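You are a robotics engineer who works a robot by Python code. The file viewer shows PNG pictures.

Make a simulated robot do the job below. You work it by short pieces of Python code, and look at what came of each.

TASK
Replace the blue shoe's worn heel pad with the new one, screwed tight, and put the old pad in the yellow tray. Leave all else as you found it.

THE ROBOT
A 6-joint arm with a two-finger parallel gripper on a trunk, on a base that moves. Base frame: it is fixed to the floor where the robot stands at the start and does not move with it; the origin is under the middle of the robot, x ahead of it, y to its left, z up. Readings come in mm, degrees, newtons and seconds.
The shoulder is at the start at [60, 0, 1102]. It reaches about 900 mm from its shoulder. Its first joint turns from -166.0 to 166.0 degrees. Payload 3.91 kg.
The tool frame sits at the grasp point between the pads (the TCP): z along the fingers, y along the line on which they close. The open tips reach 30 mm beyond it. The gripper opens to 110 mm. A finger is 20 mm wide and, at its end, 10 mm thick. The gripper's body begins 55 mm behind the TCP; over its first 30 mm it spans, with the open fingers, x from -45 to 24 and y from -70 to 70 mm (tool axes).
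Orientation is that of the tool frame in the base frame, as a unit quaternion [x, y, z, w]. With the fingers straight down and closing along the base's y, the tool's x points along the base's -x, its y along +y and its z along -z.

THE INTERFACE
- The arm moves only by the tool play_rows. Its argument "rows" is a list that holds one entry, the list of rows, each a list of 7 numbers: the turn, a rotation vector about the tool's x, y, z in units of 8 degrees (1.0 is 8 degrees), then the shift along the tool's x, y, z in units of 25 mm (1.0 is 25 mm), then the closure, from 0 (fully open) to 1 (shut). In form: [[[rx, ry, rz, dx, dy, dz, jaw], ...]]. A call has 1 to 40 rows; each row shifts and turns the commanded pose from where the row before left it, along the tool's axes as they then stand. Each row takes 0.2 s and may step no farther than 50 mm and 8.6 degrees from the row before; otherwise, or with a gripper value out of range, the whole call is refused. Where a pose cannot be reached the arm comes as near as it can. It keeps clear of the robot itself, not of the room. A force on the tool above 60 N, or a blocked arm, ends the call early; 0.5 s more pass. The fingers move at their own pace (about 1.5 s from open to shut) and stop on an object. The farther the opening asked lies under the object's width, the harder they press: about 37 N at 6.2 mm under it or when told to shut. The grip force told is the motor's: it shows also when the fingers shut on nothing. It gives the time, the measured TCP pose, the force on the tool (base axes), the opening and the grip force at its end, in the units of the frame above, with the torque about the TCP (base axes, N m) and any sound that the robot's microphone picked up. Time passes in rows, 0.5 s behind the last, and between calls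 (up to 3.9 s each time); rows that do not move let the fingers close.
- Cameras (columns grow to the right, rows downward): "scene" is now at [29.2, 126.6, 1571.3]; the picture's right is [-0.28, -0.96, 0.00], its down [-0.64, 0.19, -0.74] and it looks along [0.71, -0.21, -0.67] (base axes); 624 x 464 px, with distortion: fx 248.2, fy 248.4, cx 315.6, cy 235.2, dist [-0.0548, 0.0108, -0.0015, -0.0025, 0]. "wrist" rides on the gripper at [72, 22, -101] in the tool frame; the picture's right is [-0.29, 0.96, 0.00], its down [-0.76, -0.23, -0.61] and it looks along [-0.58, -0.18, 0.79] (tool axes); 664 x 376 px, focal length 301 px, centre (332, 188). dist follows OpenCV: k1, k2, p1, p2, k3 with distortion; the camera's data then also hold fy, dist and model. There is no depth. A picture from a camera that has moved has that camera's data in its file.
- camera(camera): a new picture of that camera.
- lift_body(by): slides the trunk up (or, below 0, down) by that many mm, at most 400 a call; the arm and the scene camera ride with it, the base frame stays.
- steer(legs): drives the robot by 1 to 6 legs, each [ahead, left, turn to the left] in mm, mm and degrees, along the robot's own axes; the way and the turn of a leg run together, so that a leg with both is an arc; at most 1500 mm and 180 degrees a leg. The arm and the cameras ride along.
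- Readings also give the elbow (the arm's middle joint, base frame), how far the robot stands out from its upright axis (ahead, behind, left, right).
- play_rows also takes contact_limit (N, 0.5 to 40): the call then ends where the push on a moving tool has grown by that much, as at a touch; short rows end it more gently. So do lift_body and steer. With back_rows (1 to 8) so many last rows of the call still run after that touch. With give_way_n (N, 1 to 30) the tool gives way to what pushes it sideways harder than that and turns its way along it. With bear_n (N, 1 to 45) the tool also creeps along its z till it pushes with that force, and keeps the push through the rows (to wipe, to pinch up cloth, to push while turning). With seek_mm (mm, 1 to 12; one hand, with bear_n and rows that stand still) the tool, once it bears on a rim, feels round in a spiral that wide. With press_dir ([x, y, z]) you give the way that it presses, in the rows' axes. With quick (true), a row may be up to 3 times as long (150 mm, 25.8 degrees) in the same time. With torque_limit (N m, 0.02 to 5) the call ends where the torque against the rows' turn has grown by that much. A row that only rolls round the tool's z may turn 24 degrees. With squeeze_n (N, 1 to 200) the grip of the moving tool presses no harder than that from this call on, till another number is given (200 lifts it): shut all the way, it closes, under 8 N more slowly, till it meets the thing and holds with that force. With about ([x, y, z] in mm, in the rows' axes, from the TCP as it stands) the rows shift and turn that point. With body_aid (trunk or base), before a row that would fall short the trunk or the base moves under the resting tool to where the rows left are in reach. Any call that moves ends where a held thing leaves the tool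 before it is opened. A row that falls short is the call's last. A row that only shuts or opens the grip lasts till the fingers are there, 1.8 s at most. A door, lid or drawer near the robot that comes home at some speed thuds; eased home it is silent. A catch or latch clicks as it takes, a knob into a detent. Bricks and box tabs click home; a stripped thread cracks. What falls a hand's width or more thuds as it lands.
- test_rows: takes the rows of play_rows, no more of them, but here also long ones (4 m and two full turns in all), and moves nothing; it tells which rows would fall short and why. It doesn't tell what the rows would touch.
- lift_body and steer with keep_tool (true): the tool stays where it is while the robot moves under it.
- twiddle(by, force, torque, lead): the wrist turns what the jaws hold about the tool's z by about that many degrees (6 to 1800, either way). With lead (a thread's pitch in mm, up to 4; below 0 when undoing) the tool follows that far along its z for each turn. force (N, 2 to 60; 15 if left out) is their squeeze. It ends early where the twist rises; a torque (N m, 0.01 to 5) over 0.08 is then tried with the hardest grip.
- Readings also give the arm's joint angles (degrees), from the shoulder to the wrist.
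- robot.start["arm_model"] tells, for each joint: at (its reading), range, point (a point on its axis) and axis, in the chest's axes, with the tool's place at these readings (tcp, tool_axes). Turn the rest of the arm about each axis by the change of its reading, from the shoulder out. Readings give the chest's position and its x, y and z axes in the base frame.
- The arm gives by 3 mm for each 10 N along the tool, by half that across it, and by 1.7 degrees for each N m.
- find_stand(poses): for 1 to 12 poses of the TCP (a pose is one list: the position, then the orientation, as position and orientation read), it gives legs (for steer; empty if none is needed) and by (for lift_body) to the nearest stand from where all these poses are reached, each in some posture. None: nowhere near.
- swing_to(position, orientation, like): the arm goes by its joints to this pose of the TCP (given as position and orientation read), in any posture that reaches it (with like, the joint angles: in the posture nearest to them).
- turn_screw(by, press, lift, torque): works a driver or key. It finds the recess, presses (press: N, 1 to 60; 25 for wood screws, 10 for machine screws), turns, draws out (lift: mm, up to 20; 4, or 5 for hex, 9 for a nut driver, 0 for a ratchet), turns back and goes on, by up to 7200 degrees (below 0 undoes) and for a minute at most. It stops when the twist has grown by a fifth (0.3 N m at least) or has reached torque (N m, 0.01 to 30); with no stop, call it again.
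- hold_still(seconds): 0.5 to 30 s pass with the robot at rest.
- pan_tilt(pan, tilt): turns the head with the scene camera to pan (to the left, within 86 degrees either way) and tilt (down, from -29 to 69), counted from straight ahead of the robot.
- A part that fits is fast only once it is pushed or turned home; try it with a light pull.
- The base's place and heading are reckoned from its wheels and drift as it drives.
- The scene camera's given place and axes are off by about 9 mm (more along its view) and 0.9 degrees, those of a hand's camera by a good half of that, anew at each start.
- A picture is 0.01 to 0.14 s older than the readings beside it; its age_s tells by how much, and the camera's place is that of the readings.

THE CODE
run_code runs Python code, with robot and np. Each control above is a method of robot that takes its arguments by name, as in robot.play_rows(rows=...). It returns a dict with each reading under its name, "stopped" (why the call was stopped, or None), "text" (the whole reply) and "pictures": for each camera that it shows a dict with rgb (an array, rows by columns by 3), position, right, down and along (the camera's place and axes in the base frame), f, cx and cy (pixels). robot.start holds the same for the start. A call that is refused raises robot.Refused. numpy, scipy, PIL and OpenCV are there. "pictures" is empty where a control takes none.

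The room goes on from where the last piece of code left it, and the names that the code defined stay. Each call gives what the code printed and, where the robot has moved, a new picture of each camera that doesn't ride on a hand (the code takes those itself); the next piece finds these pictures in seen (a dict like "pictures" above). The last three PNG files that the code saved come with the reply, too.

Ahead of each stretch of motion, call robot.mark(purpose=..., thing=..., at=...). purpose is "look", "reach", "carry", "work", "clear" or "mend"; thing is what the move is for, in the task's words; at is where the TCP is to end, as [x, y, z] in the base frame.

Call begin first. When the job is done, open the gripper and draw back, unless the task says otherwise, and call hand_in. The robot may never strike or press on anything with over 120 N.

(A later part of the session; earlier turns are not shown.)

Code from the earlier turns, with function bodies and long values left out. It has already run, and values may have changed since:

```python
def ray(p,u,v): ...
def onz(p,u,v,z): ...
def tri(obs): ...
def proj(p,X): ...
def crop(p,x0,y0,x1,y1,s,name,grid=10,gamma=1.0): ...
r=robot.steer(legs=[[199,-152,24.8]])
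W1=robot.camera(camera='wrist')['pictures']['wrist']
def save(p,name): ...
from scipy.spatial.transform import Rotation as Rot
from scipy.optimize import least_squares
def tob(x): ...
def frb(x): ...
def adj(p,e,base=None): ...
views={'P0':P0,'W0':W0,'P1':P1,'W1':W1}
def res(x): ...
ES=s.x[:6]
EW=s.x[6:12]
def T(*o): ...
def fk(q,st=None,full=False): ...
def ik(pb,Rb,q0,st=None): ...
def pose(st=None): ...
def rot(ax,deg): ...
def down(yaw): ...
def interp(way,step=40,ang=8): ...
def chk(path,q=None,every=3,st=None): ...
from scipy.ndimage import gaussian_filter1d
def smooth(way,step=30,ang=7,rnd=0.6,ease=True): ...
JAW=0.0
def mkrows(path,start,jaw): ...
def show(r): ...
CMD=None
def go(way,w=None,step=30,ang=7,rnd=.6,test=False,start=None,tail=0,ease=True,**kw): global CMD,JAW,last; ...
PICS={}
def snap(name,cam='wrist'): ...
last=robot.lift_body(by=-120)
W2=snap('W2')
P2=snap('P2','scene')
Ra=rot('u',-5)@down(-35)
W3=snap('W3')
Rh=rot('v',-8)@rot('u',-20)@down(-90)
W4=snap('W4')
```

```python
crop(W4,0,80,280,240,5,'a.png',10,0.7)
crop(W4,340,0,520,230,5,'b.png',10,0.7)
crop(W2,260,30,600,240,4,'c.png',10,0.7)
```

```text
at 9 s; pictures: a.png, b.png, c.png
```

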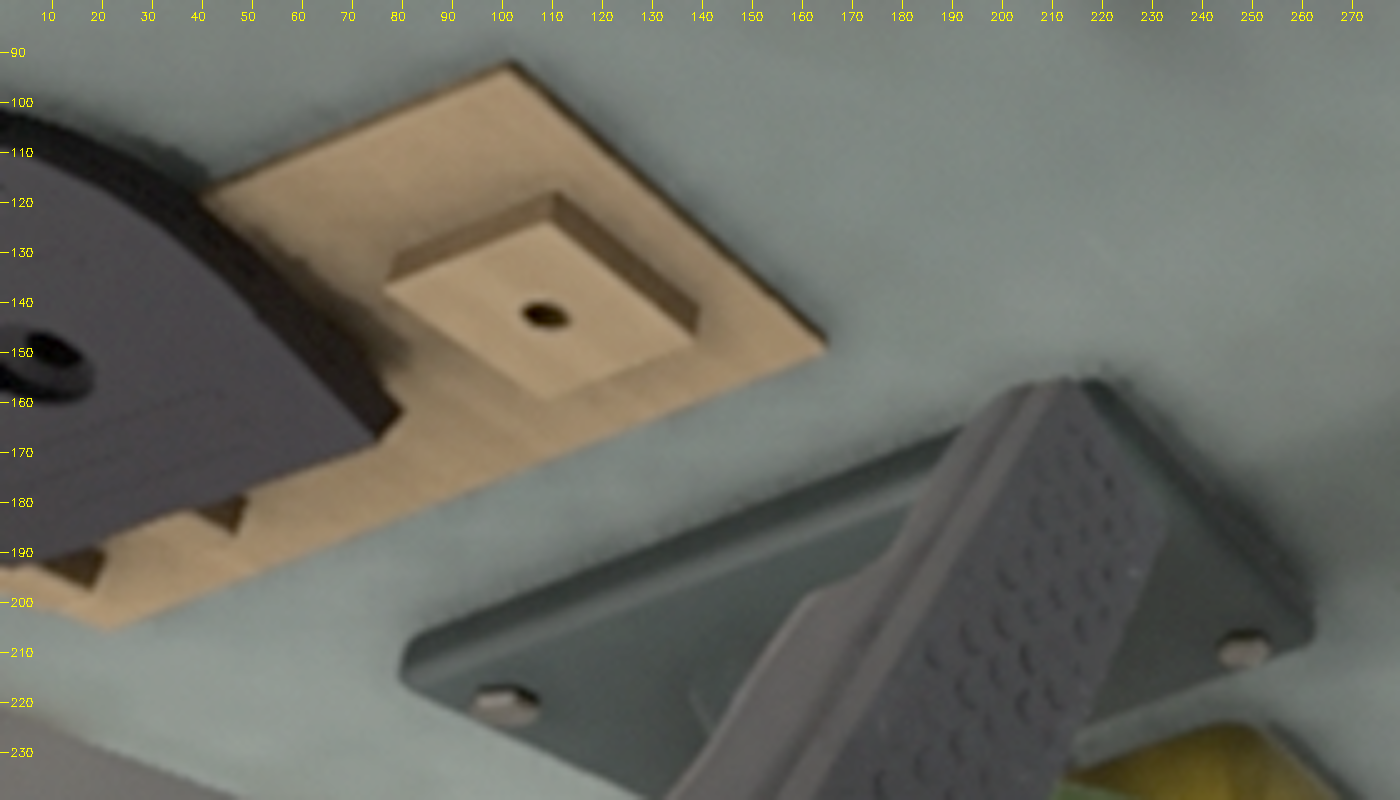

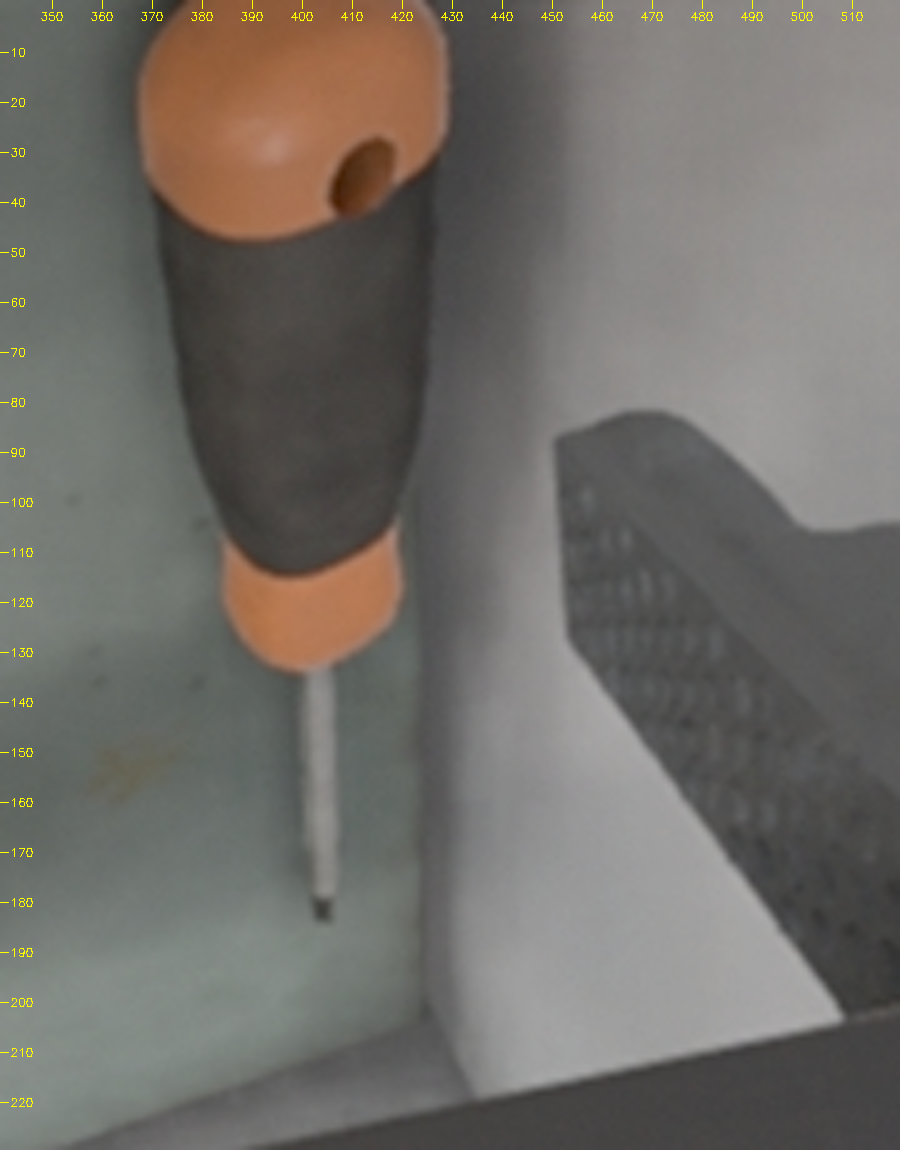

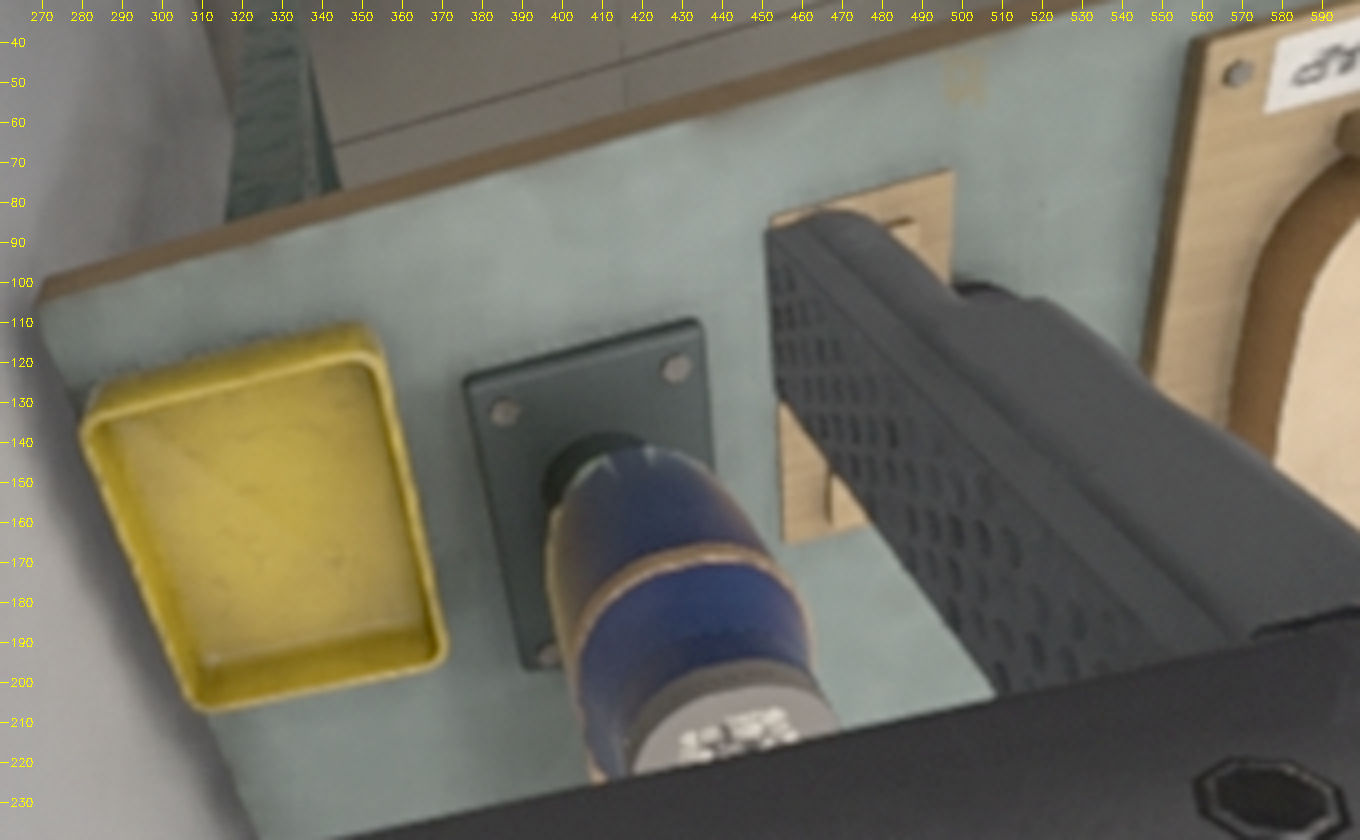

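```python
W1['st']=r
def camtool(pp):
    p_=np.array(pp['st']['position']);R_=Rot.from_quat(pp['st']['orientation']).as_matrix()
    return R_.T@(pp['position']-p_),R_.T@np.c_[pp['right'],pp['down'],pp['along']]
cs=[camtool(x) for x in (W1,W2,W3,W4)]
for c in cs:print(c[0],Rot.from_matrix(c[1]).as_rotvec(degrees=True))
CT=np.mean([c[0] for c in cs],0);CR=Rot.from_matrix([c[1] for c in cs]).mean().as_matrix()
WT={'position':CT,'right':CR[:,0],'down':CR[:,1],'along':CR[:,2],'f':301.4,'cx':332.,'cy':188.}
fing=[((10,55,30),(450.7,87.5)),((-10,55,30),(453,127.5)),((10,-55,30),(214,155)),((-10,-55,30),(233,186))]
for a,b in fing:print(proj(WT,a),b)
obs2={
'plate scr L':[('W1',408.7,90.5),('W2',428.6,121.5),('W3',305.2,72.2),('W4',100.5,221.5),('P1',366.9,311.9),('P2',373.4,290.3)],
'plate scr R':[('W1',374.4,99.5),('W2',385.8,132.6),('P1',383.2,307.5),('P2',391.2,285.2)],
'board FR':[('W1',427,59.2),('W3',296.3,14.3),('W4',22,205.8),('P1',360.8,327),('P2',366.7,306.6)],
'board FL':[('W1',462.7,49.5),('W2',498,72.3),('P1',344.6,331.6),('P2',349,312)],
'board BR':[('W1',433.2,129.8),('W2',455.2,165.3),('W3',388,94.7),('W4',165,149.8),('P2',350,271.3)],
'board BL':[('W3',425.5,56.3),('W4',101.3,93.2),('P2',333.3,274.8)],
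'hole':[('W1',449,117.7),('W3',393.5,66.7),('W4',108.7,142.5),('P1',341,298.7),('P2',344.2,276.6)],
'screw':[('W1',415,158.6),('W3',284.1,201.5),('P1',381.6,273),('P2',391,242.6)],
'padc1':[('W1',433.5,169),('W3',328.3,199.2),('P2',378.6,238.8)],
'padc2':[('W1',398,176.8),('W3',292,231),('P2',395.3,235)],
'newc1':[('W1',451.5,78),('W3',342,16.5),('P2',353,295.3)],
'newc2':[('W3',375.8,55.5),('W4',75.3,167.8),('P2',348,280.8)],
'newhole':[('W3',377.4,17),('W4',7.8,152.3),('P2',342.5,290.2)],
'tip':[('W1',367.5,217.4),('W4',404,184)],
'hang':[('W1',459.3,208.7),('W4',412,35),('P2',323.8,227.6)],
'BRc':[('W1',337,229),('W4',424,203.5)],
}
views.update(W2=W2,W3=W3,W4=W4,P2=P2)
def bundle(obs,fw=1.5):
    global ES,EW,VA,XP
    names=list(obs);vs=sorted({o[0] for n in names for o in obs[n]})
    X0=np.array([tri([(views[v],a,b) for v,a,b in obs[n]])[0] for n in names]);nv=len(vs)
    def mk(x):
        es,ew=x[:6],x[6:12];dv=x[12:12+6*nv].reshape(-1,6)
        return es,ew,dv,{v:adj(views[v],(es if v[0]=='P' else ew)+d) for v,d in zip(vs,dv)},x[12+6*nv:].reshape(-1,3)
    def res(x):
        es,ew,dv,vv,X=mk(x);o=[]
        for n,Xi in zip(names,X):
            for v,a,b in obs[n]: o+=list((proj(vv[v],Xi)-[a,b])/0.5)
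        wt=adj(WT,ew)
        for a,b in fing:o+=list((proj(wt,a)-b)/fw)
        return np.r_[o,es[:3]/6,es[3:]/.6,ew[:3]/3,ew[3:]/.35,(dv/[.3,.3,.3,.08,.08,.08]).ravel()]
    s=least_squares(res,np.r_[np.zeros(12+6*nv),X0.ravel()],loss='soft_l1')
    ES,EW,dv,VA,X=mk(s.x);print(ES,EW,np.sqrt(np.mean(s.fun**2)))
    XP={n:tob(x) for n,x in zip(names,X)}
    for n,x in zip(names,X):print(n,tob(x),[round(float(np.linalg.norm(proj(VA[v],x)-[a,b])),1) for v,a,b in obs[n]])
    print([ (proj(adj(WT,EW),a)-b).round(1) for a,b in fing])
bundle(obs2,50)
bundle(obs2,1.5)
A4=VA['W4']
for n,a,z in [('edge',(423,150),851),('edge',(422,110),851),('h c',(398.3,16),867),('h c',(400.3,75),865),('h c',(402,117),863),('shaft',(403.2,135),861),('shaft',(403.2,135),867)]:
    print(n,tob(onz(A4,*a,z)))
# wall corner: vertical line seen in W1 and W4
def l2(pp,a):
    o,d=ray(pp,*a);return tob(o)[:2],tob(d)[:2]
for a in [(430,210),(434.5,218)]:
  for pp,b in [(VA['W1'],(333.3,238)),(VA['P2'],(397,192)),(VA['P2'],(425,80))]:
    o1,d1=l2(A4,a);o2,d2=l2(pp,b);t=np.linalg.solve(np.c_[d1,-d2],o2-o1);print('corner',o1+t[0]*d1)
```

```text
[  71.52   21.21 -101.15] [-25.57 -34.72 102.59]
[  73.78   21.42 -101.76] [-25.87 -34.63 102.54]
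[  73.3    21.92 -102.31] [-25.82 -34.83 102.66]
[  71.59   21.87 -103.72] [-25.71 -34.67 102.58]
[443.47  98.  ] (450.7, 87.5)
[446.58 136.25] (453, 127.5)
[224.75 158.72] (214, 155)
[242.75 188.28] (233, 186)
[ 1.36 -2.43 -1.1  -1.21  0.19 -0.57] [ 1.    1.88  1.97 -0.31  0.52  0.11] 0.4321884655213214
plate scr L [ 524.81 -334.28  870.71] [0.2, 0.4, 0.3, 0.1, 0.1, 0.3]
plate scr R [ 524.51 -390.46  870.75] [0.3, 0.1, 0.1, 0.5]
board FR [ 488.   -298.96  859.06] [0.3, 0.6, 0.2, 0.2, 0.1]
board FL [ 487.77 -246.29  861.52] [0.4, 0.2, 0.3, 1.1]
board BR [ 613.41 -299.74  859.6 ] [0.1, 0.2, 0.1, 0.1, 0.2]
board BL [ 613.97 -246.    858.27] [0.1, 0.1, 0.3]
hole [ 593.75 -272.78  866.06] [0.1, 0.2, 0.1, 0.3, 0.2]
screw [ 547.81 -362.39 1028.59] [0.1, 0.1, 0.1, 0.1]
padc1 [ 572.11 -340.82 1026.36] [0.2, 0.0, 0.5]
padc2 [ 570.85 -387.15 1027.81] [0.1, 0.1, 0.1]
newc1 [ 521.2  -269.07  876.86] [0.1, 0.1, 0.3]
newc2 [ 569.07 -274.25  875.84] [0.3, 0.2, 0.5]
newhole [ 547.62 -249.83  871.41] [0.1, 0.1, 0.0]
tip [ 786.02 -456.82  864.89] [0.1, 0.0]
hang [ 794.96 -268.32  887.63] [0.4, 0.0, 0.7]
BRc [ 810.57 -533.3   858.28] [0.6, 0.2]
[array([-10.9,   3.3]), array([-10.1,   2.5]), array([ 4.1, -1.9]), array([ 3.8, -2.6])]
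[ 2.87 -0.67  7.9  -1.35  0.42 -0.53] [ 0.29  1.02 10.72 -0.1   0.33  0.14] 0.5288225963939316
plate scr L [ 525.4  -337.86  865.89] [0.2, 0.3, 0.3, 0.1, 0.1, 0.3]
plate scr R [ 524.59 -393.53  866.89] [0.3, 0.1, 0.1, 0.4]
board FR [ 488.9  -302.78  854.39] [0.3, 0.6, 0.2, 0.1, 0.1]
board FL [ 489.09 -250.45  856.54] [0.3, 0.2, 0.4, 1.2]
board BR [ 613.11 -303.85  854.88] [0.1, 0.3, 0.2, 0.1, 0.2]
board BL [ 613.82 -250.55  853.89] [0.1, 0.0, 0.3]
hole [ 593.76 -277.06  861.49] [0.1, 0.2, 0.1, 0.3, 0.2]
screw [ 548.55 -365.69 1022.86] [0.2, 0.2, 0.2, 0.1]
padc1 [ 572.64 -344.38 1020.57] [0.2, 0.0, 0.4]
padc2 [ 571.31 -390.29 1021.96] [0.0, 0.0, 0.1]
newc1 [ 521.98 -273.21  872.09] [0.1, 0.1, 0.3]
newc2 [ 569.39 -278.46  871.23] [0.3, 0.2, 0.5]
newhole [ 548.18 -254.23  866.92] [0.2, 0.1, 0.1]
tip [ 783.79 -460.01  859.3 ] [0.2, 0.1]
hang [ 793.08 -273.4   882.52] [0.5, 0.1, 0.6]
BRc [ 807.98 -535.93  852.35] [0.5, 0.2]
[array([-0.6, -0.3]), array([-0.2,  1.7]), array([ 0.1, -0.9]), array([1.1, 0. ])]
edge [ 809.67 -423.43  851.  ]
edge [ 809.9  -367.37  851.  ]
h c [ 791.47 -269.55  867.  ]
h c [ 789.88 -311.25  865.  ]
h c [ 788.49 -353.45  863.  ]
shaft [ 788.41 -377.75  861.  ]
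shaft [ 786.66 -370.39  867.  ]
corner [ 813.37 -546.45]
corner [ 813.46 -546.91]
corner [ 812.23 -540.68]
corner [ 813.94 -546.61]
corner [ 814.1 -547.4]
corner [ 812.86 -541.16]
at 9 s; pictures: none, as the robot has not moved
```

```python
a0=frb([791.5,-269.5,867]);a1=frb([783.8,-460,859.3]);ax=(a1-a0)/np.linalg.norm(a1-a0)
def sil(pp,u,v,a0,ax):
    o,d=ray(pp,u,v);n=np.cross(d,ax);n/=np.linalg.norm(n)
    t=np.linalg.lstsq(np.c_[ax,-d],o-a0,rcond=None)[0]
    return round(t[0],1),round((o-a0)@n,1)
for l,r_ in [((367.5,20),(429,15)),((370,38),(427.5,30)),((373,57),(426.5,50)),((375.7,75),(425,70)),((379,92),(423,88)),((384,106),(419,104)),((384.3,117),(420,116)),((390,130),(412,129)),((400,150),(406.8,150))]:
    print(sil(A4,*l,a0,ax),sil(A4,*r_,a0,ax))
print('butt',sil(VA['W1'],465.7,203.7,a0,ax),sil(VA['P2'],318.3,231.7,a0,ax),'front',sil(VA['P2'],347,228.5,a0,ax))
def tcp_for(pt,R_,off): return np.array(pt,float)-R_@np.array(off,float)
tg=tcp_for([796,-303,897],Rh,[0,55,30]);print(tg)
for n,o in [('near tip',(10,-65,30)),('far outer',(10,65,30)),('body',(24,70,-55)),('body-x',(-45,-70,-55)),('body-x',(-45,0,-55)),('cam',(72,22,-101))]:print(n,tg+Rh@o)
print('white',T((adj(W3,EW),602,68),(VA['P2'],298.5,244)))
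go([(tg,Rh)],start=CMD,step=20,contact_limit=5)
W5=snap('W5');crop(W5,330,20,560,220,5,'a.png',10,0.7)
```

```text
(np.float64(-1.6), np.float64(17.3)) (np.float64(1.3), np.float64(-16.6))
(np.float64(9.8), np.float64(17.1)) (np.float64(10.2), np.float64(-16.2))
(np.float64(23.3), np.float64(16.7)) (np.float64(23.5), np.float64(-16.2))
(np.float64(37.8), np.float64(16.4)) (np.float64(38.6), np.float64(-16.0))
(np.float64(53.3), np.float64(15.5)) (np.float64(54.0), np.float64(-15.2))
(np.float64(68.3), np.float64(13.0)) (np.float64(69.7), np.float64(-12.9))
(np.float64(80.3), np.float64(13.6)) (np.float64(82.7), np.float64(-14.0))
(np.float64(97.4), np.float64(10.1)) (np.float64(98.5), np.float64(-8.0))
(np.float64(127.4), np.float64(2.6)) (np.float64(128.0), np.float64(-3.5))
butt (np.float64(-13.6), np.float64(-3.0)) (np.float64(-13.7), np.float64(-1.9)) front (np.float64(90.9), np.float64(-0.6))
[ 737.61 -292.74  917.26]
near tip [ 677.64 -293.6   876.91]
far outer [ 806.38 -293.6   895.  ]
body [ 800.88 -251.38  970.06]
body-x [ 658.96 -316.21  973.94]
body-x [ 728.28 -316.21  983.68]
cam [ 749.62 -190.54  989.92]
white (array([ 691.71, -164.3 ,  933.96]), [1.16, 1.16])
t 11.9 p [ 736.59 -291.66  916.  ] z [  7.3 -19.6 -53.3] yaw -89.8 F [-0.16  0.85 -0.2 ] T [-0.04  0.02  0.04] w 110.3 g 0.1 q [4.4, 38.8, 0.0, 77.8, -23.5, 56.3, 99.1] stop None
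{"joints allow a turn about the tool's z of": [70.0, -270.0]}
  err [-1.02  1.08 -1.26] [-0.02  0.24  0.16]
at 12 s; pictures: scene, W5.png, a.png
```

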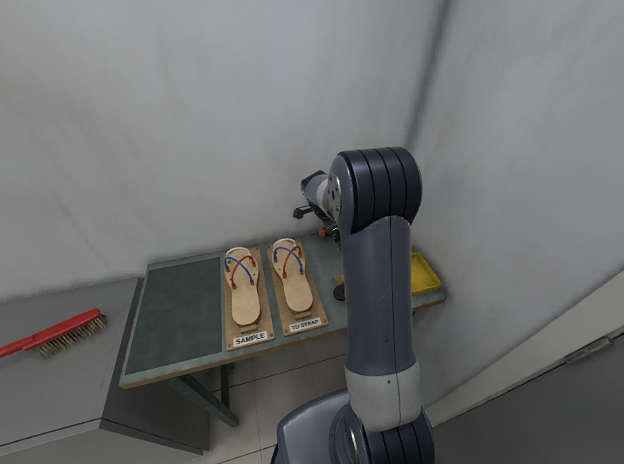

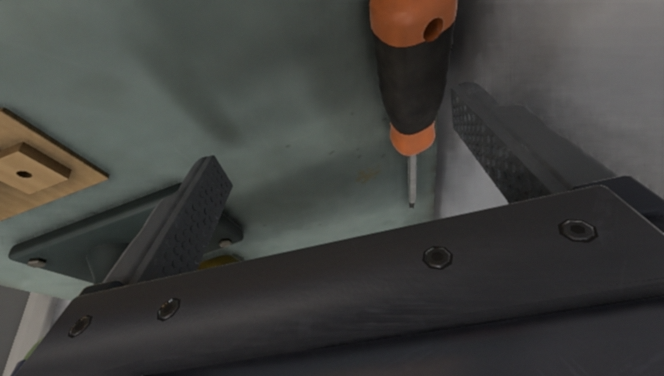

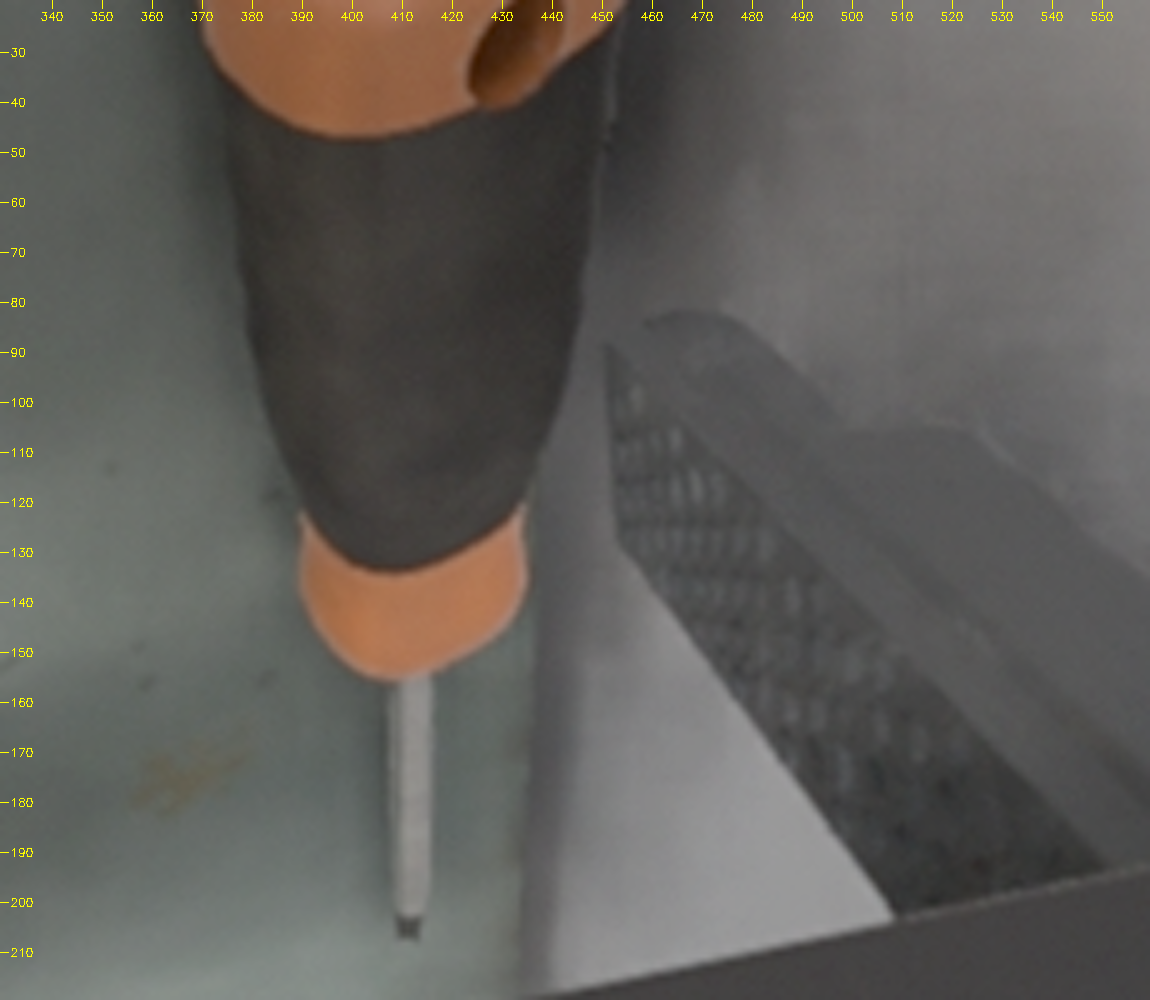

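```python
A5=adj(W5,EW)
for l,r_ in [((374,38),(452.5,28)),((378,72),(447,70)),((383,97),(443,95)),((389.5,135),(435,134)),((407.2,170),(416.3,170)),((408.3,200),(415.3,200))]:
    print(sil(A5,*l,a0,ax),sil(A5,*r_,a0,ax))
print(tob(onz(A5,433.5,200,851)),T((A5,411,207.3),(A4,404,184),(VA['W1'],367.5,217.4)))
tg=tcp_for([797.5,-305,876],Rh,[0,55,30])
robot.mark(purpose='work',thing='screwdriver: roll it away from the wall',at=frb(tg+[-30,0,6]).tolist())
go([(tg,Rh)],start=CMD,step=2.5,contact_limit=2.5)
W6=snap('W6')
```

```text
(np.float64(11.0), np.float64(15.9)) (np.float64(10.6), np.float64(-16.2))
(np.float64(29.2), np.float64(15.8)) (np.float64(31.5), np.float64(-16.1))
(np.float64(45.9), np.float64(14.6)) (np.float64(47.1), np.float64(-15.8))
(np.float64(78.2), np.float64(13.0)) (np.float64(78.6), np.float64(-14.0))
(np.float64(121.0), np.float64(2.5)) (np.float64(120.9), np.float64(-4.0))
(np.float64(169.7), np.float64(1.8)) (np.float64(169.2), np.float64(-4.0))
[ 809.76 -472.59  851.  ] (array([ 784.82, -460.21,  857.96]), [1.44, 1.38, 0.55])
t 14.0 p [ 738.25 -291.66  902.7 ] z [  7.5 -19.6 -53.3] yaw -89.8 F [0.17 0.36 0.1 ] T [-0.03 -0.03  0.02] w 110.3 g 0.1 q [4.5, 40.0, 0.0, 78.3, -23.9, 54.7, 99.9] stop stopped in row 8: the force on the tool changed by as much as was asked; the commanded pose now lies on the row's line, as far along as the tool got
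{"joints allow a turn about the tool's z of": [70.0, -270.0], 'stopped in row 8': "the force on the tool changed by as much as was asked; the commanded pose now lies on the row's line, as far along as the tool got"}
  err [-0.86  3.08  6.44] [-0.05  0.08  0.18]
at 14 s; pictures: scene, W6.png
```

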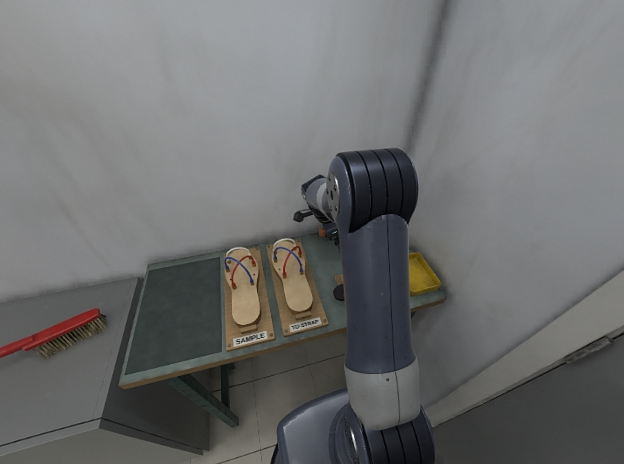

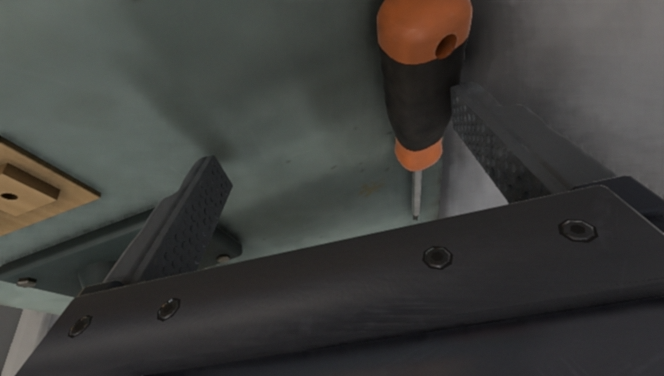

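```python
p_,R_=pose()
go([(p_+[-30,0,0],Rh)],start=(p_,Rh),step=2.5,bear_n=3,press_dir=(Rh.T@[0,0,-1.]).tolist())
W7=snap('W7')
```

```text
t 16.9 p [ 709.01 -291.04  905.4 ] z [  8.1 -19.5 -53.3] yaw -89.7 F [-0.58 -0.06  3.4 ] T [-0.   -0.26  0.  ] w 110.3 g 0.1 q [4.7, 35.7, 0.0, 85.1, -24.9, 51.7, 101.3] stop None
{"joints allow a turn about the tool's z of": [70.0, -270.0]}
  err [0.76 0.62 2.7 ] [ 0.05 -0.51  0.3 ]
at 17 s; pictures: scene, W7.png
```

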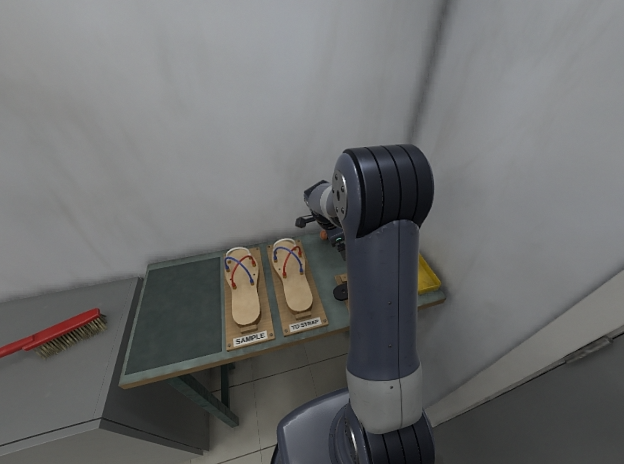

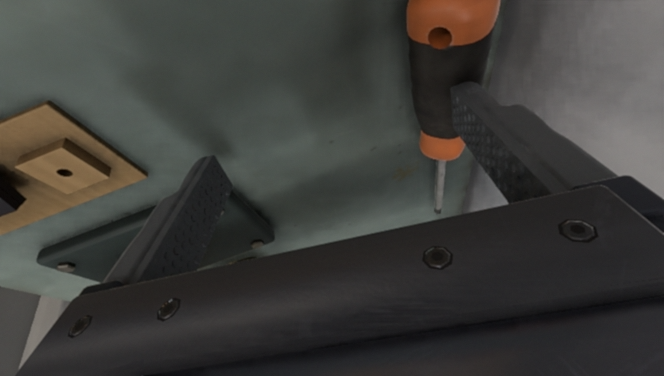

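```python
crop(W7,370,0,540,225,5,'a.png',10,0.7)
A7=adj(W7,EW)
for n,a,z in [('butt',(452.5,15),867),('collar',(442,142),863.5),('tip',(437.7,213.5),858.5)]:print(n,tob(onz(A7,*a,z)))
p_,R_=pose();print(p_+R_@[10,55,30],p_+R_@[10,65,30])
```

```text
butt [ 775.47 -275.22  867.  ]
collar [ 775.94 -358.03  863.5 ]
tip [ 778.31 -471.5   858.5 ]
[ 768.09 -291.57  882.28] [ 777.98 -291.52  883.76]
at 17 s; pictures: a.png
```

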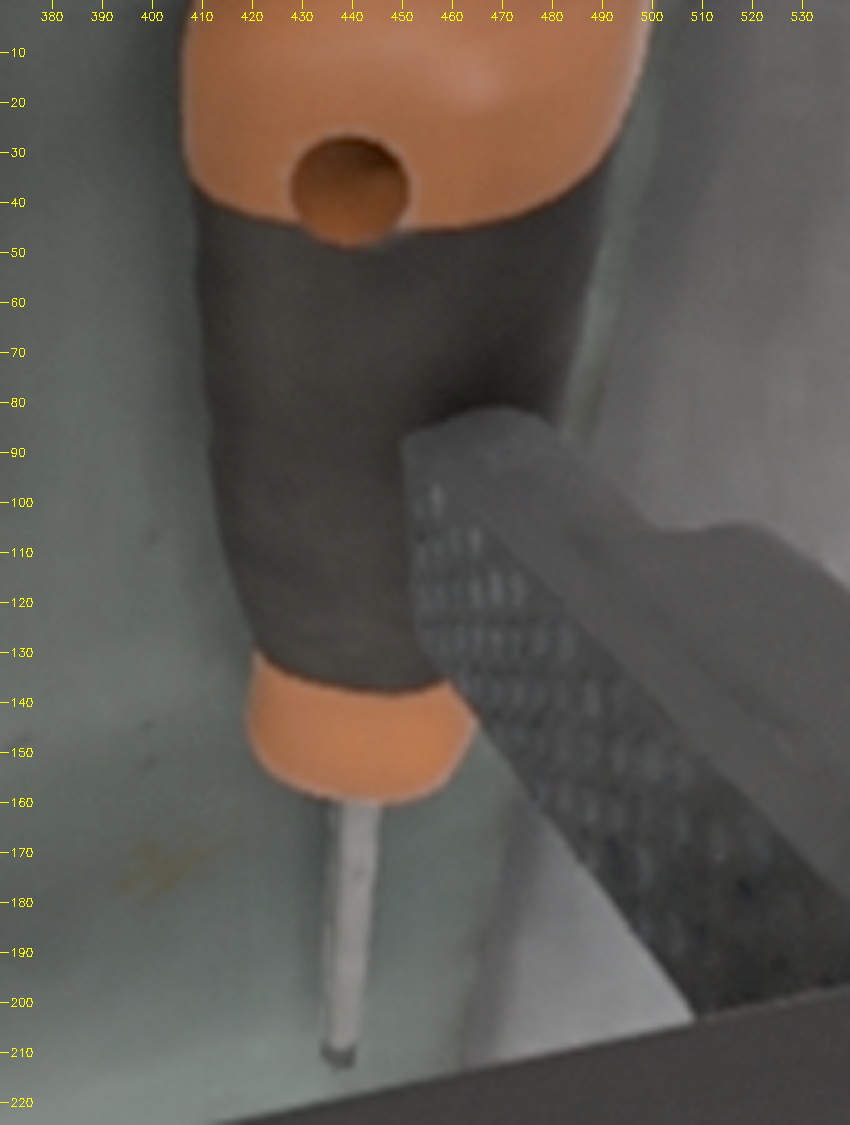

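```python
Rg=rot('v',-3)@rot('u',-20)@down(-90)
robot.mark(purpose='reach',thing='screwdriver',at=frb(tcp_for([797,-306,863],Rg,[0,55,30])).tolist())
p_,R_=pose()
go([(p_+[1,0,8],Rh),(tcp_for([790,-304,892],Rg,[0,55,30]),Rg),(tcp_for([797,-305,887],Rg,[0,55,30]),Rg)],start=(p_+[0,0,-1],Rh),step=6,ang=2,contact_limit=8)
W8=snap('W8')
```

```text
t 19.2 p [ 739.39 -298.24  911.8 ] z [  2.8 -19.4 -53.9] yaw -90.1 F [ 0.22  0.23 -0.4 ] T [ 0.02 -0.02  0.01] w 110.3 g 0.0 q [4.9, 41.7, 0.0, 73.2, -22.1, 62.4, 96.2] stop None
{"joints allow a turn about the tool's z of": [70.0, -260.0]}
  err [-1.21 -3.5  -0.47] [ 0.26  0.04 -0.07]
at 19 s; pictures: scene, W8.png
```

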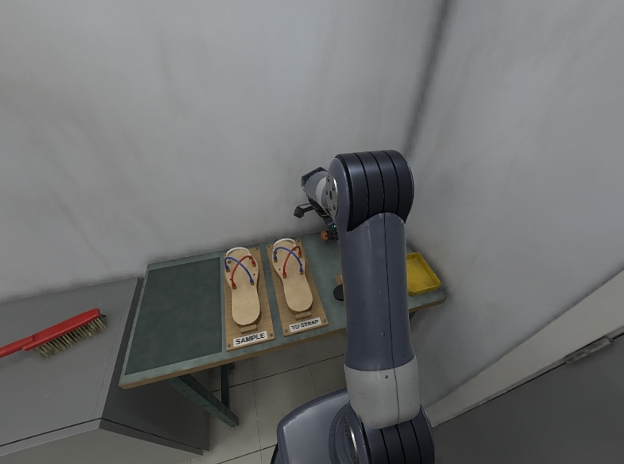

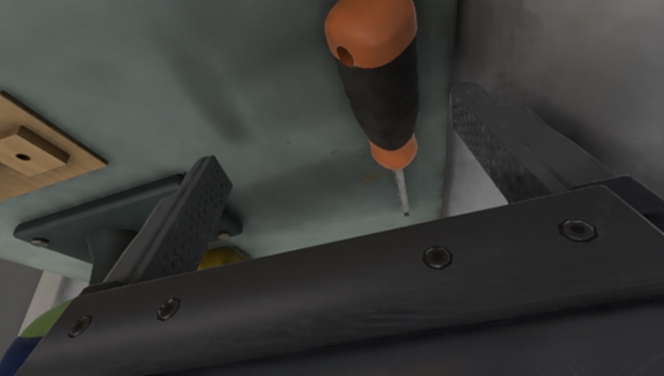

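```python
W8=snap('W8');A8=adj(W8,EW)
crop(W8,300,0,480,225,5,'a.png',10,0.7)
for n,a,z in [('butt',(371,25),866),('collar',(393.5,148),863.5),('tip',(406.5,216),858.5)]:print(n,tob(onz(A8,*a,z)))
print(tob(W8['position'])-pose()[1]@CT)
```

```text
butt [ 772.01 -272.68  866.  ]
collar [ 772.94 -353.47  863.5 ]
tip [ 774.89 -461.23  858.5 ]
[ 740.62 -298.56  912.25]
at 19 s; pictures: W8.png, a.png
```

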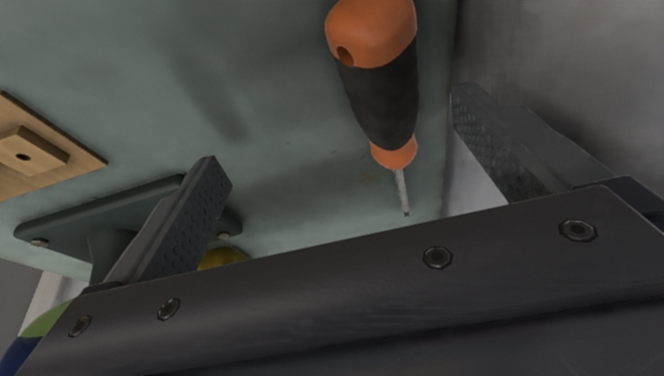

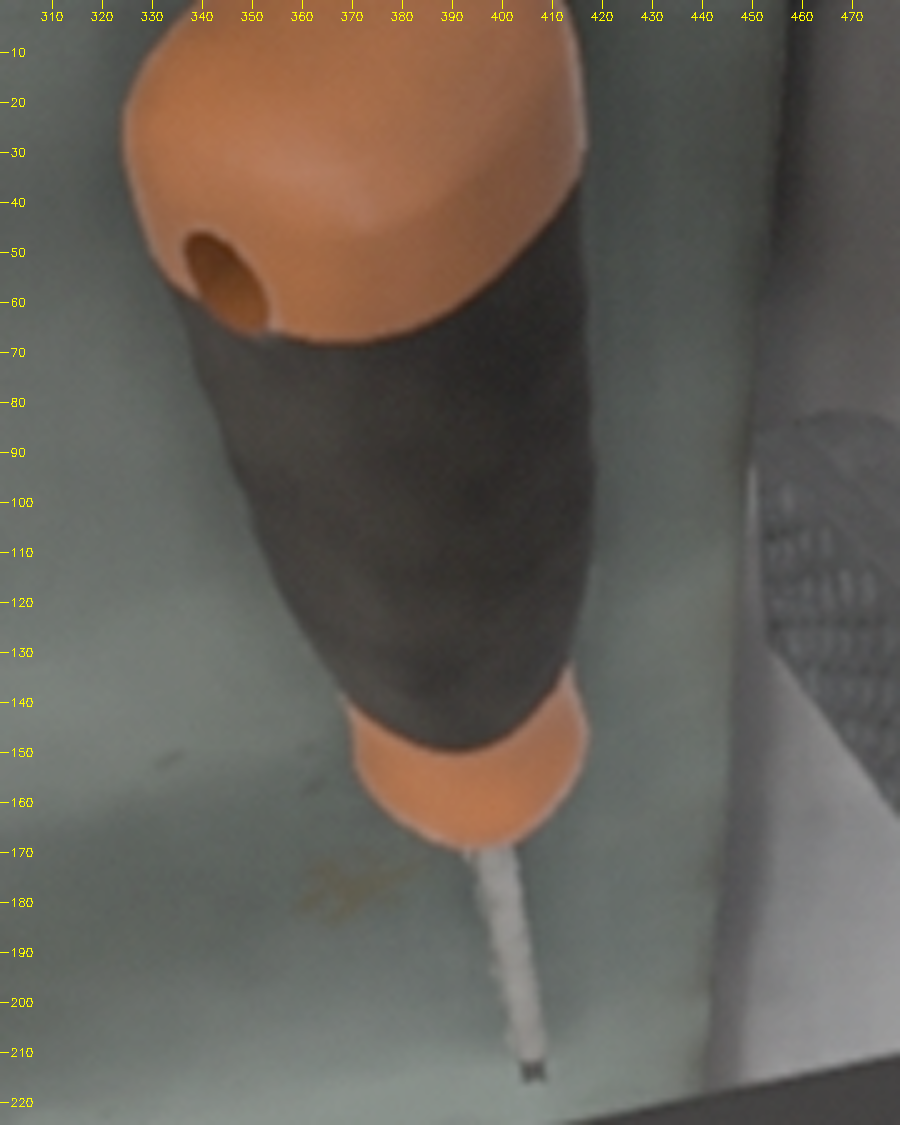

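```python
Rg2=rot('v',-1)@rot('u',-20)@down(-90)
go([([738.5,-301,886.5],Rg2)],start=(np.array([740,-298.4,912.]),Rg),step=5,contact_limit=5)
def grip(w,n=1,**kw):
    global last,JAW
    JAW=1-w/110
    last=robot.play_rows(rows=[[[0,0,0,0,0,0,JAW]]*n],**kw);show(last);return last
if not last['stopped']:
    grip(0)
W9=snap('W9')
```

```text
t 21.1 p [ 736.55 -299.14  884.1 ] z [  0.6 -19.3 -54. ] yaw -90.2 F [ 0.16 -0.85 -0.5 ] T [-0.    0.01 -0.03] w 110.3 g 0.1 q [5.0, 44.7, 0.0, 73.1, -22.4, 61.9, 96.4] stop None
{"joints allow a turn about the tool's z of": [70.0, -260.0]}
  err [-1.95  1.86 -2.4 ] [ 0.35  0.29 -0.15]
t 22.9 p [ 736.68 -298.86  884.2 ] z [  0.9 -19.5 -53.9] yaw -90.2 F [-1.38  1.08  0.4 ] T [0.03 0.03 0.02] w 33.9 g 36.7 q [4.9, 44.6, 0.0, 73.2, -22.7, 61.6, 96.7] stop None
{'mean force': [-0.06, 0.11, 0.37], "joints allow a turn about the tool's z of": [70.0, -260.0]}
at 23 s; pictures: scene, W9.png
```

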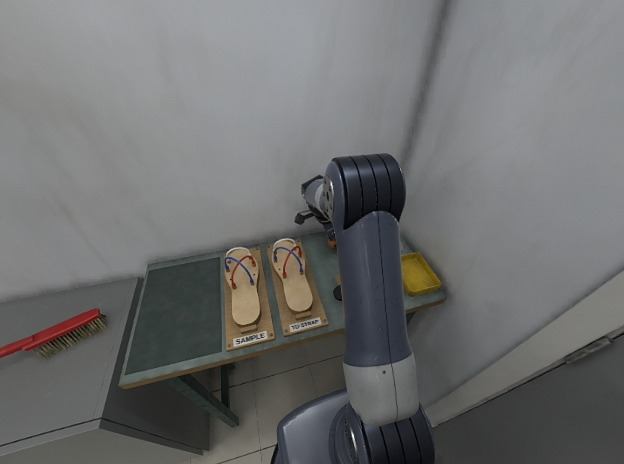

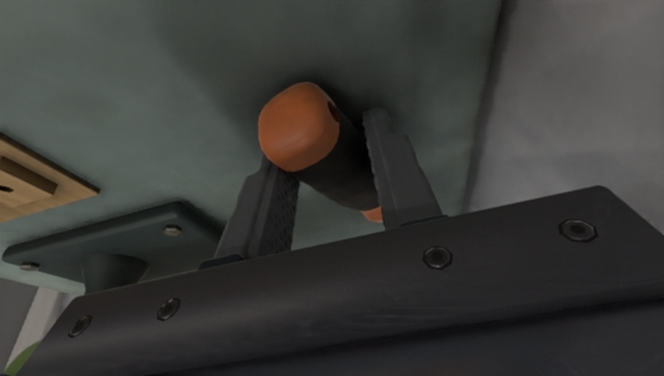

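```python
WTa=adj(WT,EW)
def ony(u,v,y=0):
    o,d=ray(WTa,u,v);return o+d*(y-o[1])/d[1]
p_,R_=pose()
for n,a in [('butt',(299,126)),('collar',(372,200))]:
    x=ony(*a);print(n,x,p_+R_@x)
for pt in ([737,-272,866],[737,-353,863.5],[737,-460,859]):
    print(proj(WTa,R_.T@(pt-p_)))
crop(W9,200,60,460,270,4,'a.png',10,0.6)
P3=snap('P3','scene');crop(P3,280,190,360,270,10,'b.png',10,0.7)
```

```text
butt [ 31.14   0.   -14.72] [ 736.72 -264.58  887.45]
collar [-175.34    0.    189.19] [ 738.09 -528.12  765.98]
[303.75  96.08]
[353.   200.29]
[378.69 253.96]
at 23 s; pictures: a.png, P3.png, b.png
```

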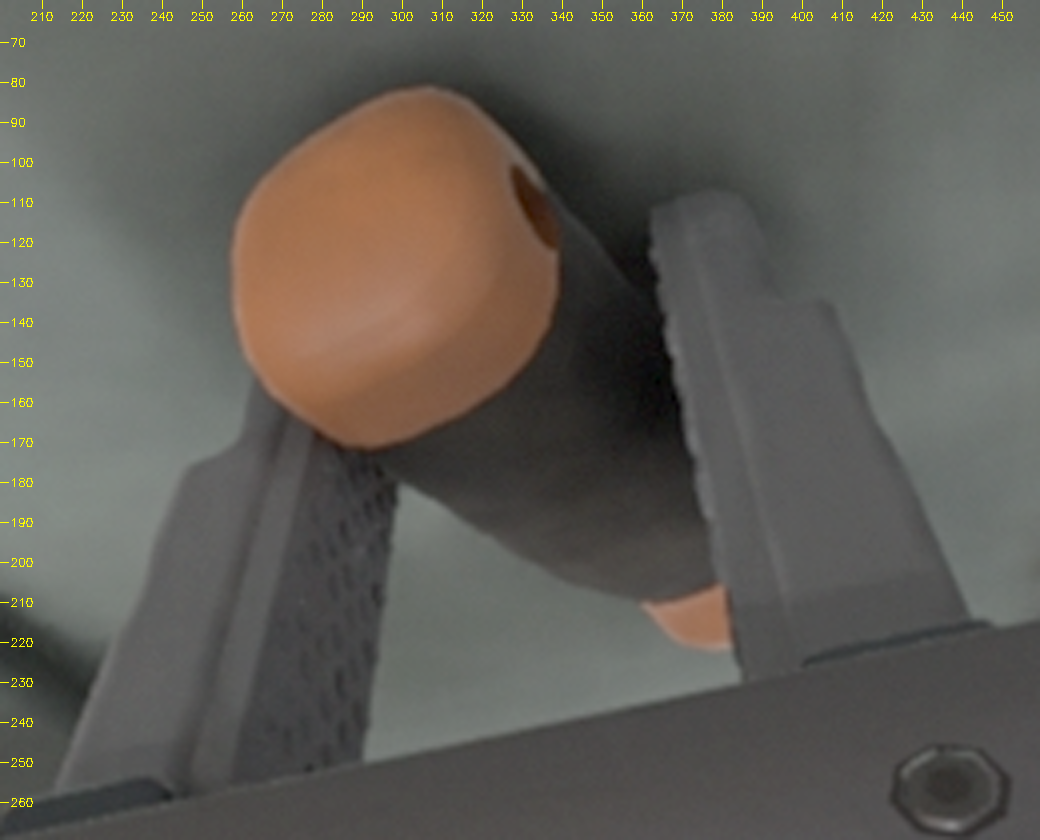

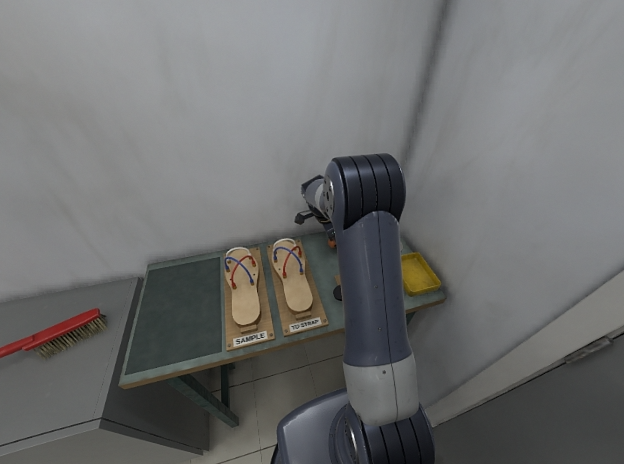

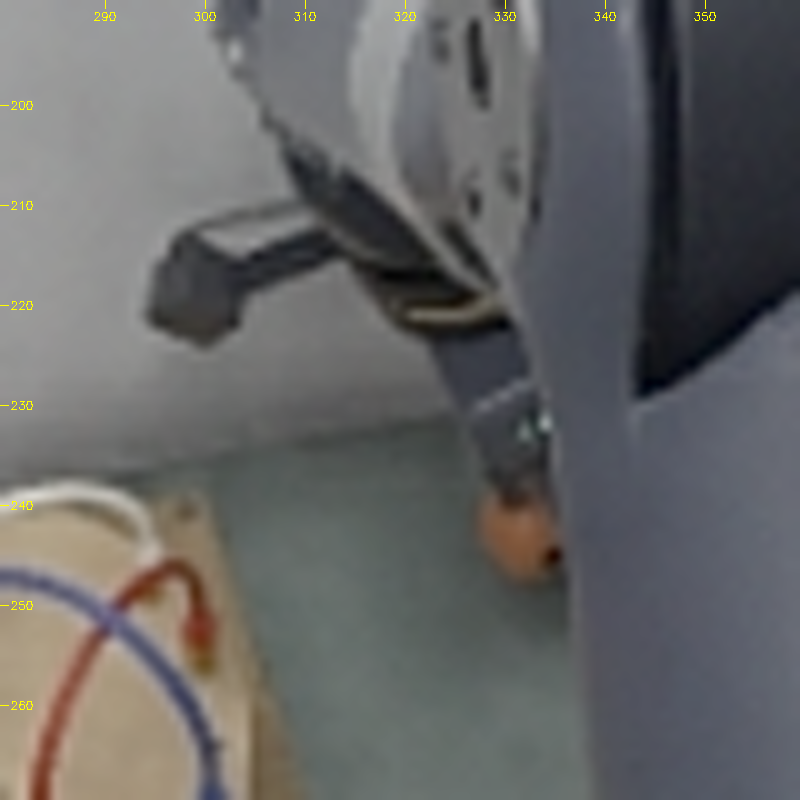

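```python
A9=adj(W9,EW)
for n,a,z in [('butt',(299,126),866),('collar',(378,200),863.5)]:print(n,tob(onz(A9,*a,z)))
def Rpy(yaw,pitch): return rot('z',yaw+90)@rot('u',-pitch)@down(-90)
robot.mark(purpose='carry',thing='screwdriver',at=frb([470,175,886]).tolist())
way=[([736,-280,920],Rpy(-90,14)),([730,-215,985],Rpy(-90,0)),([700,-130,1050],Rpy(-85,0)),([610,30,1060],Rpy(-55,5)),([500,160,990],Rpy(-20,16))]
go(way,test=True)
go(way,step=32)
W10=snap('W10');P4=snap('P4','scene');crop(P4,100,230,260,380,6,'b.png',10,0.7)
```

```text
butt [ 731.96 -287.02  866.  ]
collar [ 752.52 -363.39  863.5 ]
22 every row is in reach
t 27.4 p [500.43 161.6  993.4 ] z [ 14.9  -5.5 -55.1] yaw -19.7 F [-0.13 -0.05 -0.7 ] T [-0.01  0.03  0.02] w 0.2 g 24.9 q [-57.7, 24.6, 0.0, 83.8, -16.8, 69.1, 83.6] stop stopped in row 21: the held thing left the tool; the commanded pose is now the measured one
{"joints allow a turn about the tool's z of": [80.0, -250.0], 'stopped in row 21': 'the held thing left the tool; the commanded pose is now the measured one'}
  err [0.43 1.6  3.4 ] [-0.17 -0.05  0.28]
at 28 s; pictures: scene, W10.png, P4.png, b.png
```

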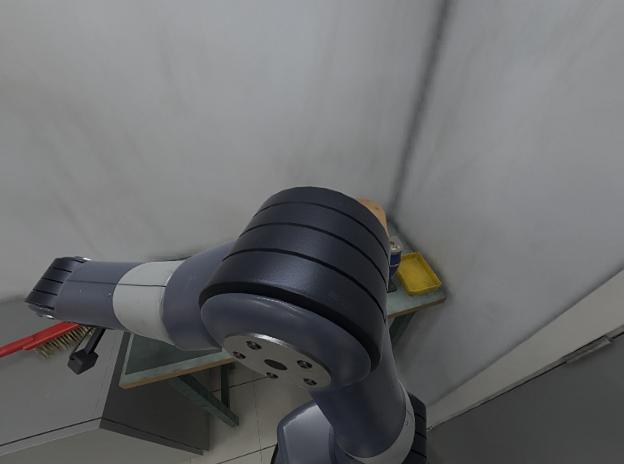

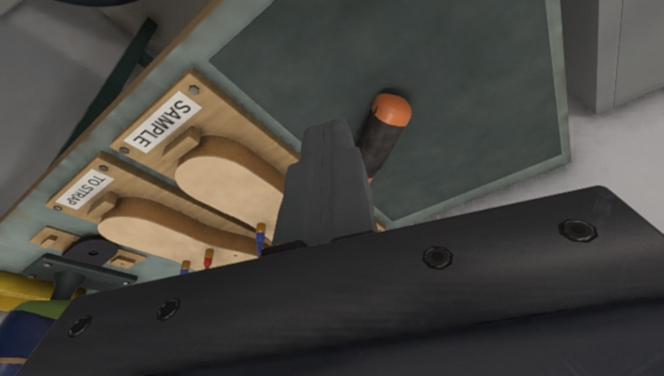

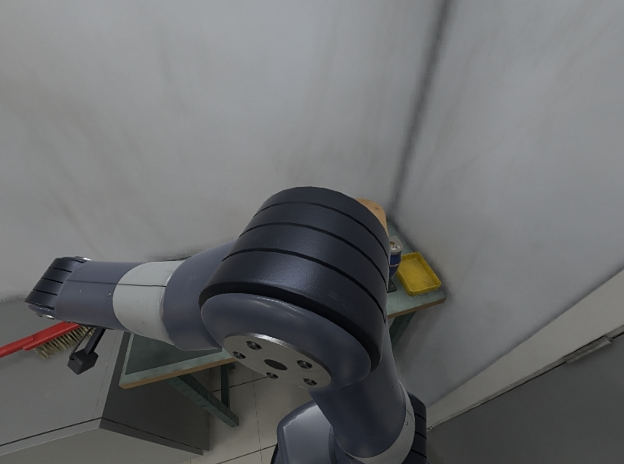

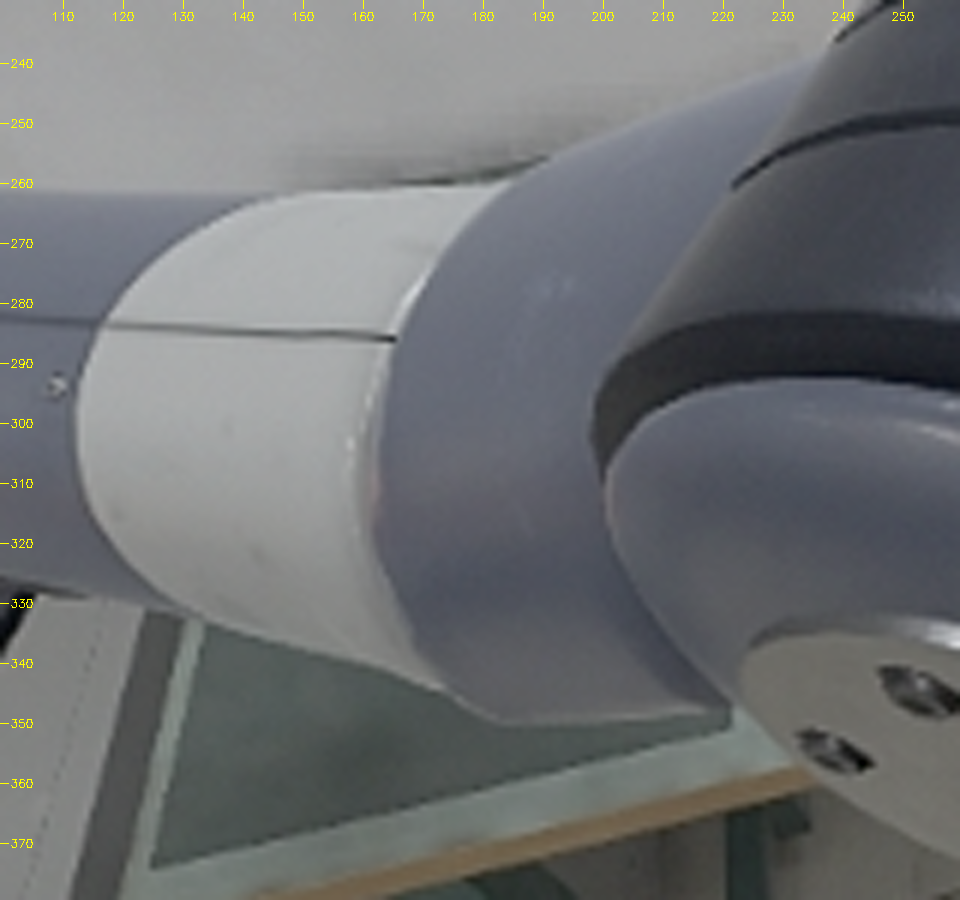

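```python
print(last['text'])
W10=snap('W10');A10=adj(W10,EW)
crop(W10,220,70,450,260,5,'a.png',10,0.7)
for n,a,z in [('butt',(391,108),867),('h',(372,152),866),('h',(364,172),865),('matFR',(209,60),852),('matBR',(394,222),852),('matBL',(561,156),852),('BL',(570,163),851),('front',(150,62),851),('front',(60,155),851),('sample c',(192,72),859)]:print(n,tob(onz(A10,*a,z)))
```

```text
time: 27.4
position: [386.5, 356.6, 993.4]
orientation: [-0.044, 0.989, 0.005, 0.14]
ft_force: [-0.1, -0.1, -0.7]
wrist_torque: [-0.02, 0.02, 0.02]
gripper_width: 0.2
gripper_force: 24.9
joint angles: [-57.7, 24.6, 0.0, 83.8, -16.8, 69.1, 83.6]
elbow: [293.6, 42.1, 1325.4]
joints allow a turn about the tool's z of: [80.0, -250.0]
trunk travel left (down, up): [-422.0, 168.0]
robot x, y, heading: [226.0, -102.2, 25.2]
stands out: [376.0, 296.0, 429.0, 296.0]
chest position: [222.6, -105.3, 982.2]
chest axes: [[0.9039, 0.4277, -0.0002], [-0.4277, 0.9039, -0.0013], [-0.0004, 0.0012, 1.0]]
head pan, tilt: [-16.5, 42.0]
stopped in row 21: the held thing left the tool; the commanded pose is now the measured one
butt [594.48 168.95 867.  ]
h [631.52 129.65 866.  ]
h [653.75 107.36 865.  ]
matFR [480.    79.71 852.  ]
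matBR [795.69  75.74 852.  ]
matBL [796.84 289.71 852.  ]
BL [821.65 298.21 851.  ]
front [455.15  45.03 851.  ]
front [ 453.95 -106.99  851.  ]
sample c [476.44  66.68 859.  ]
at 28 s; pictures: W10.png, a.png
```

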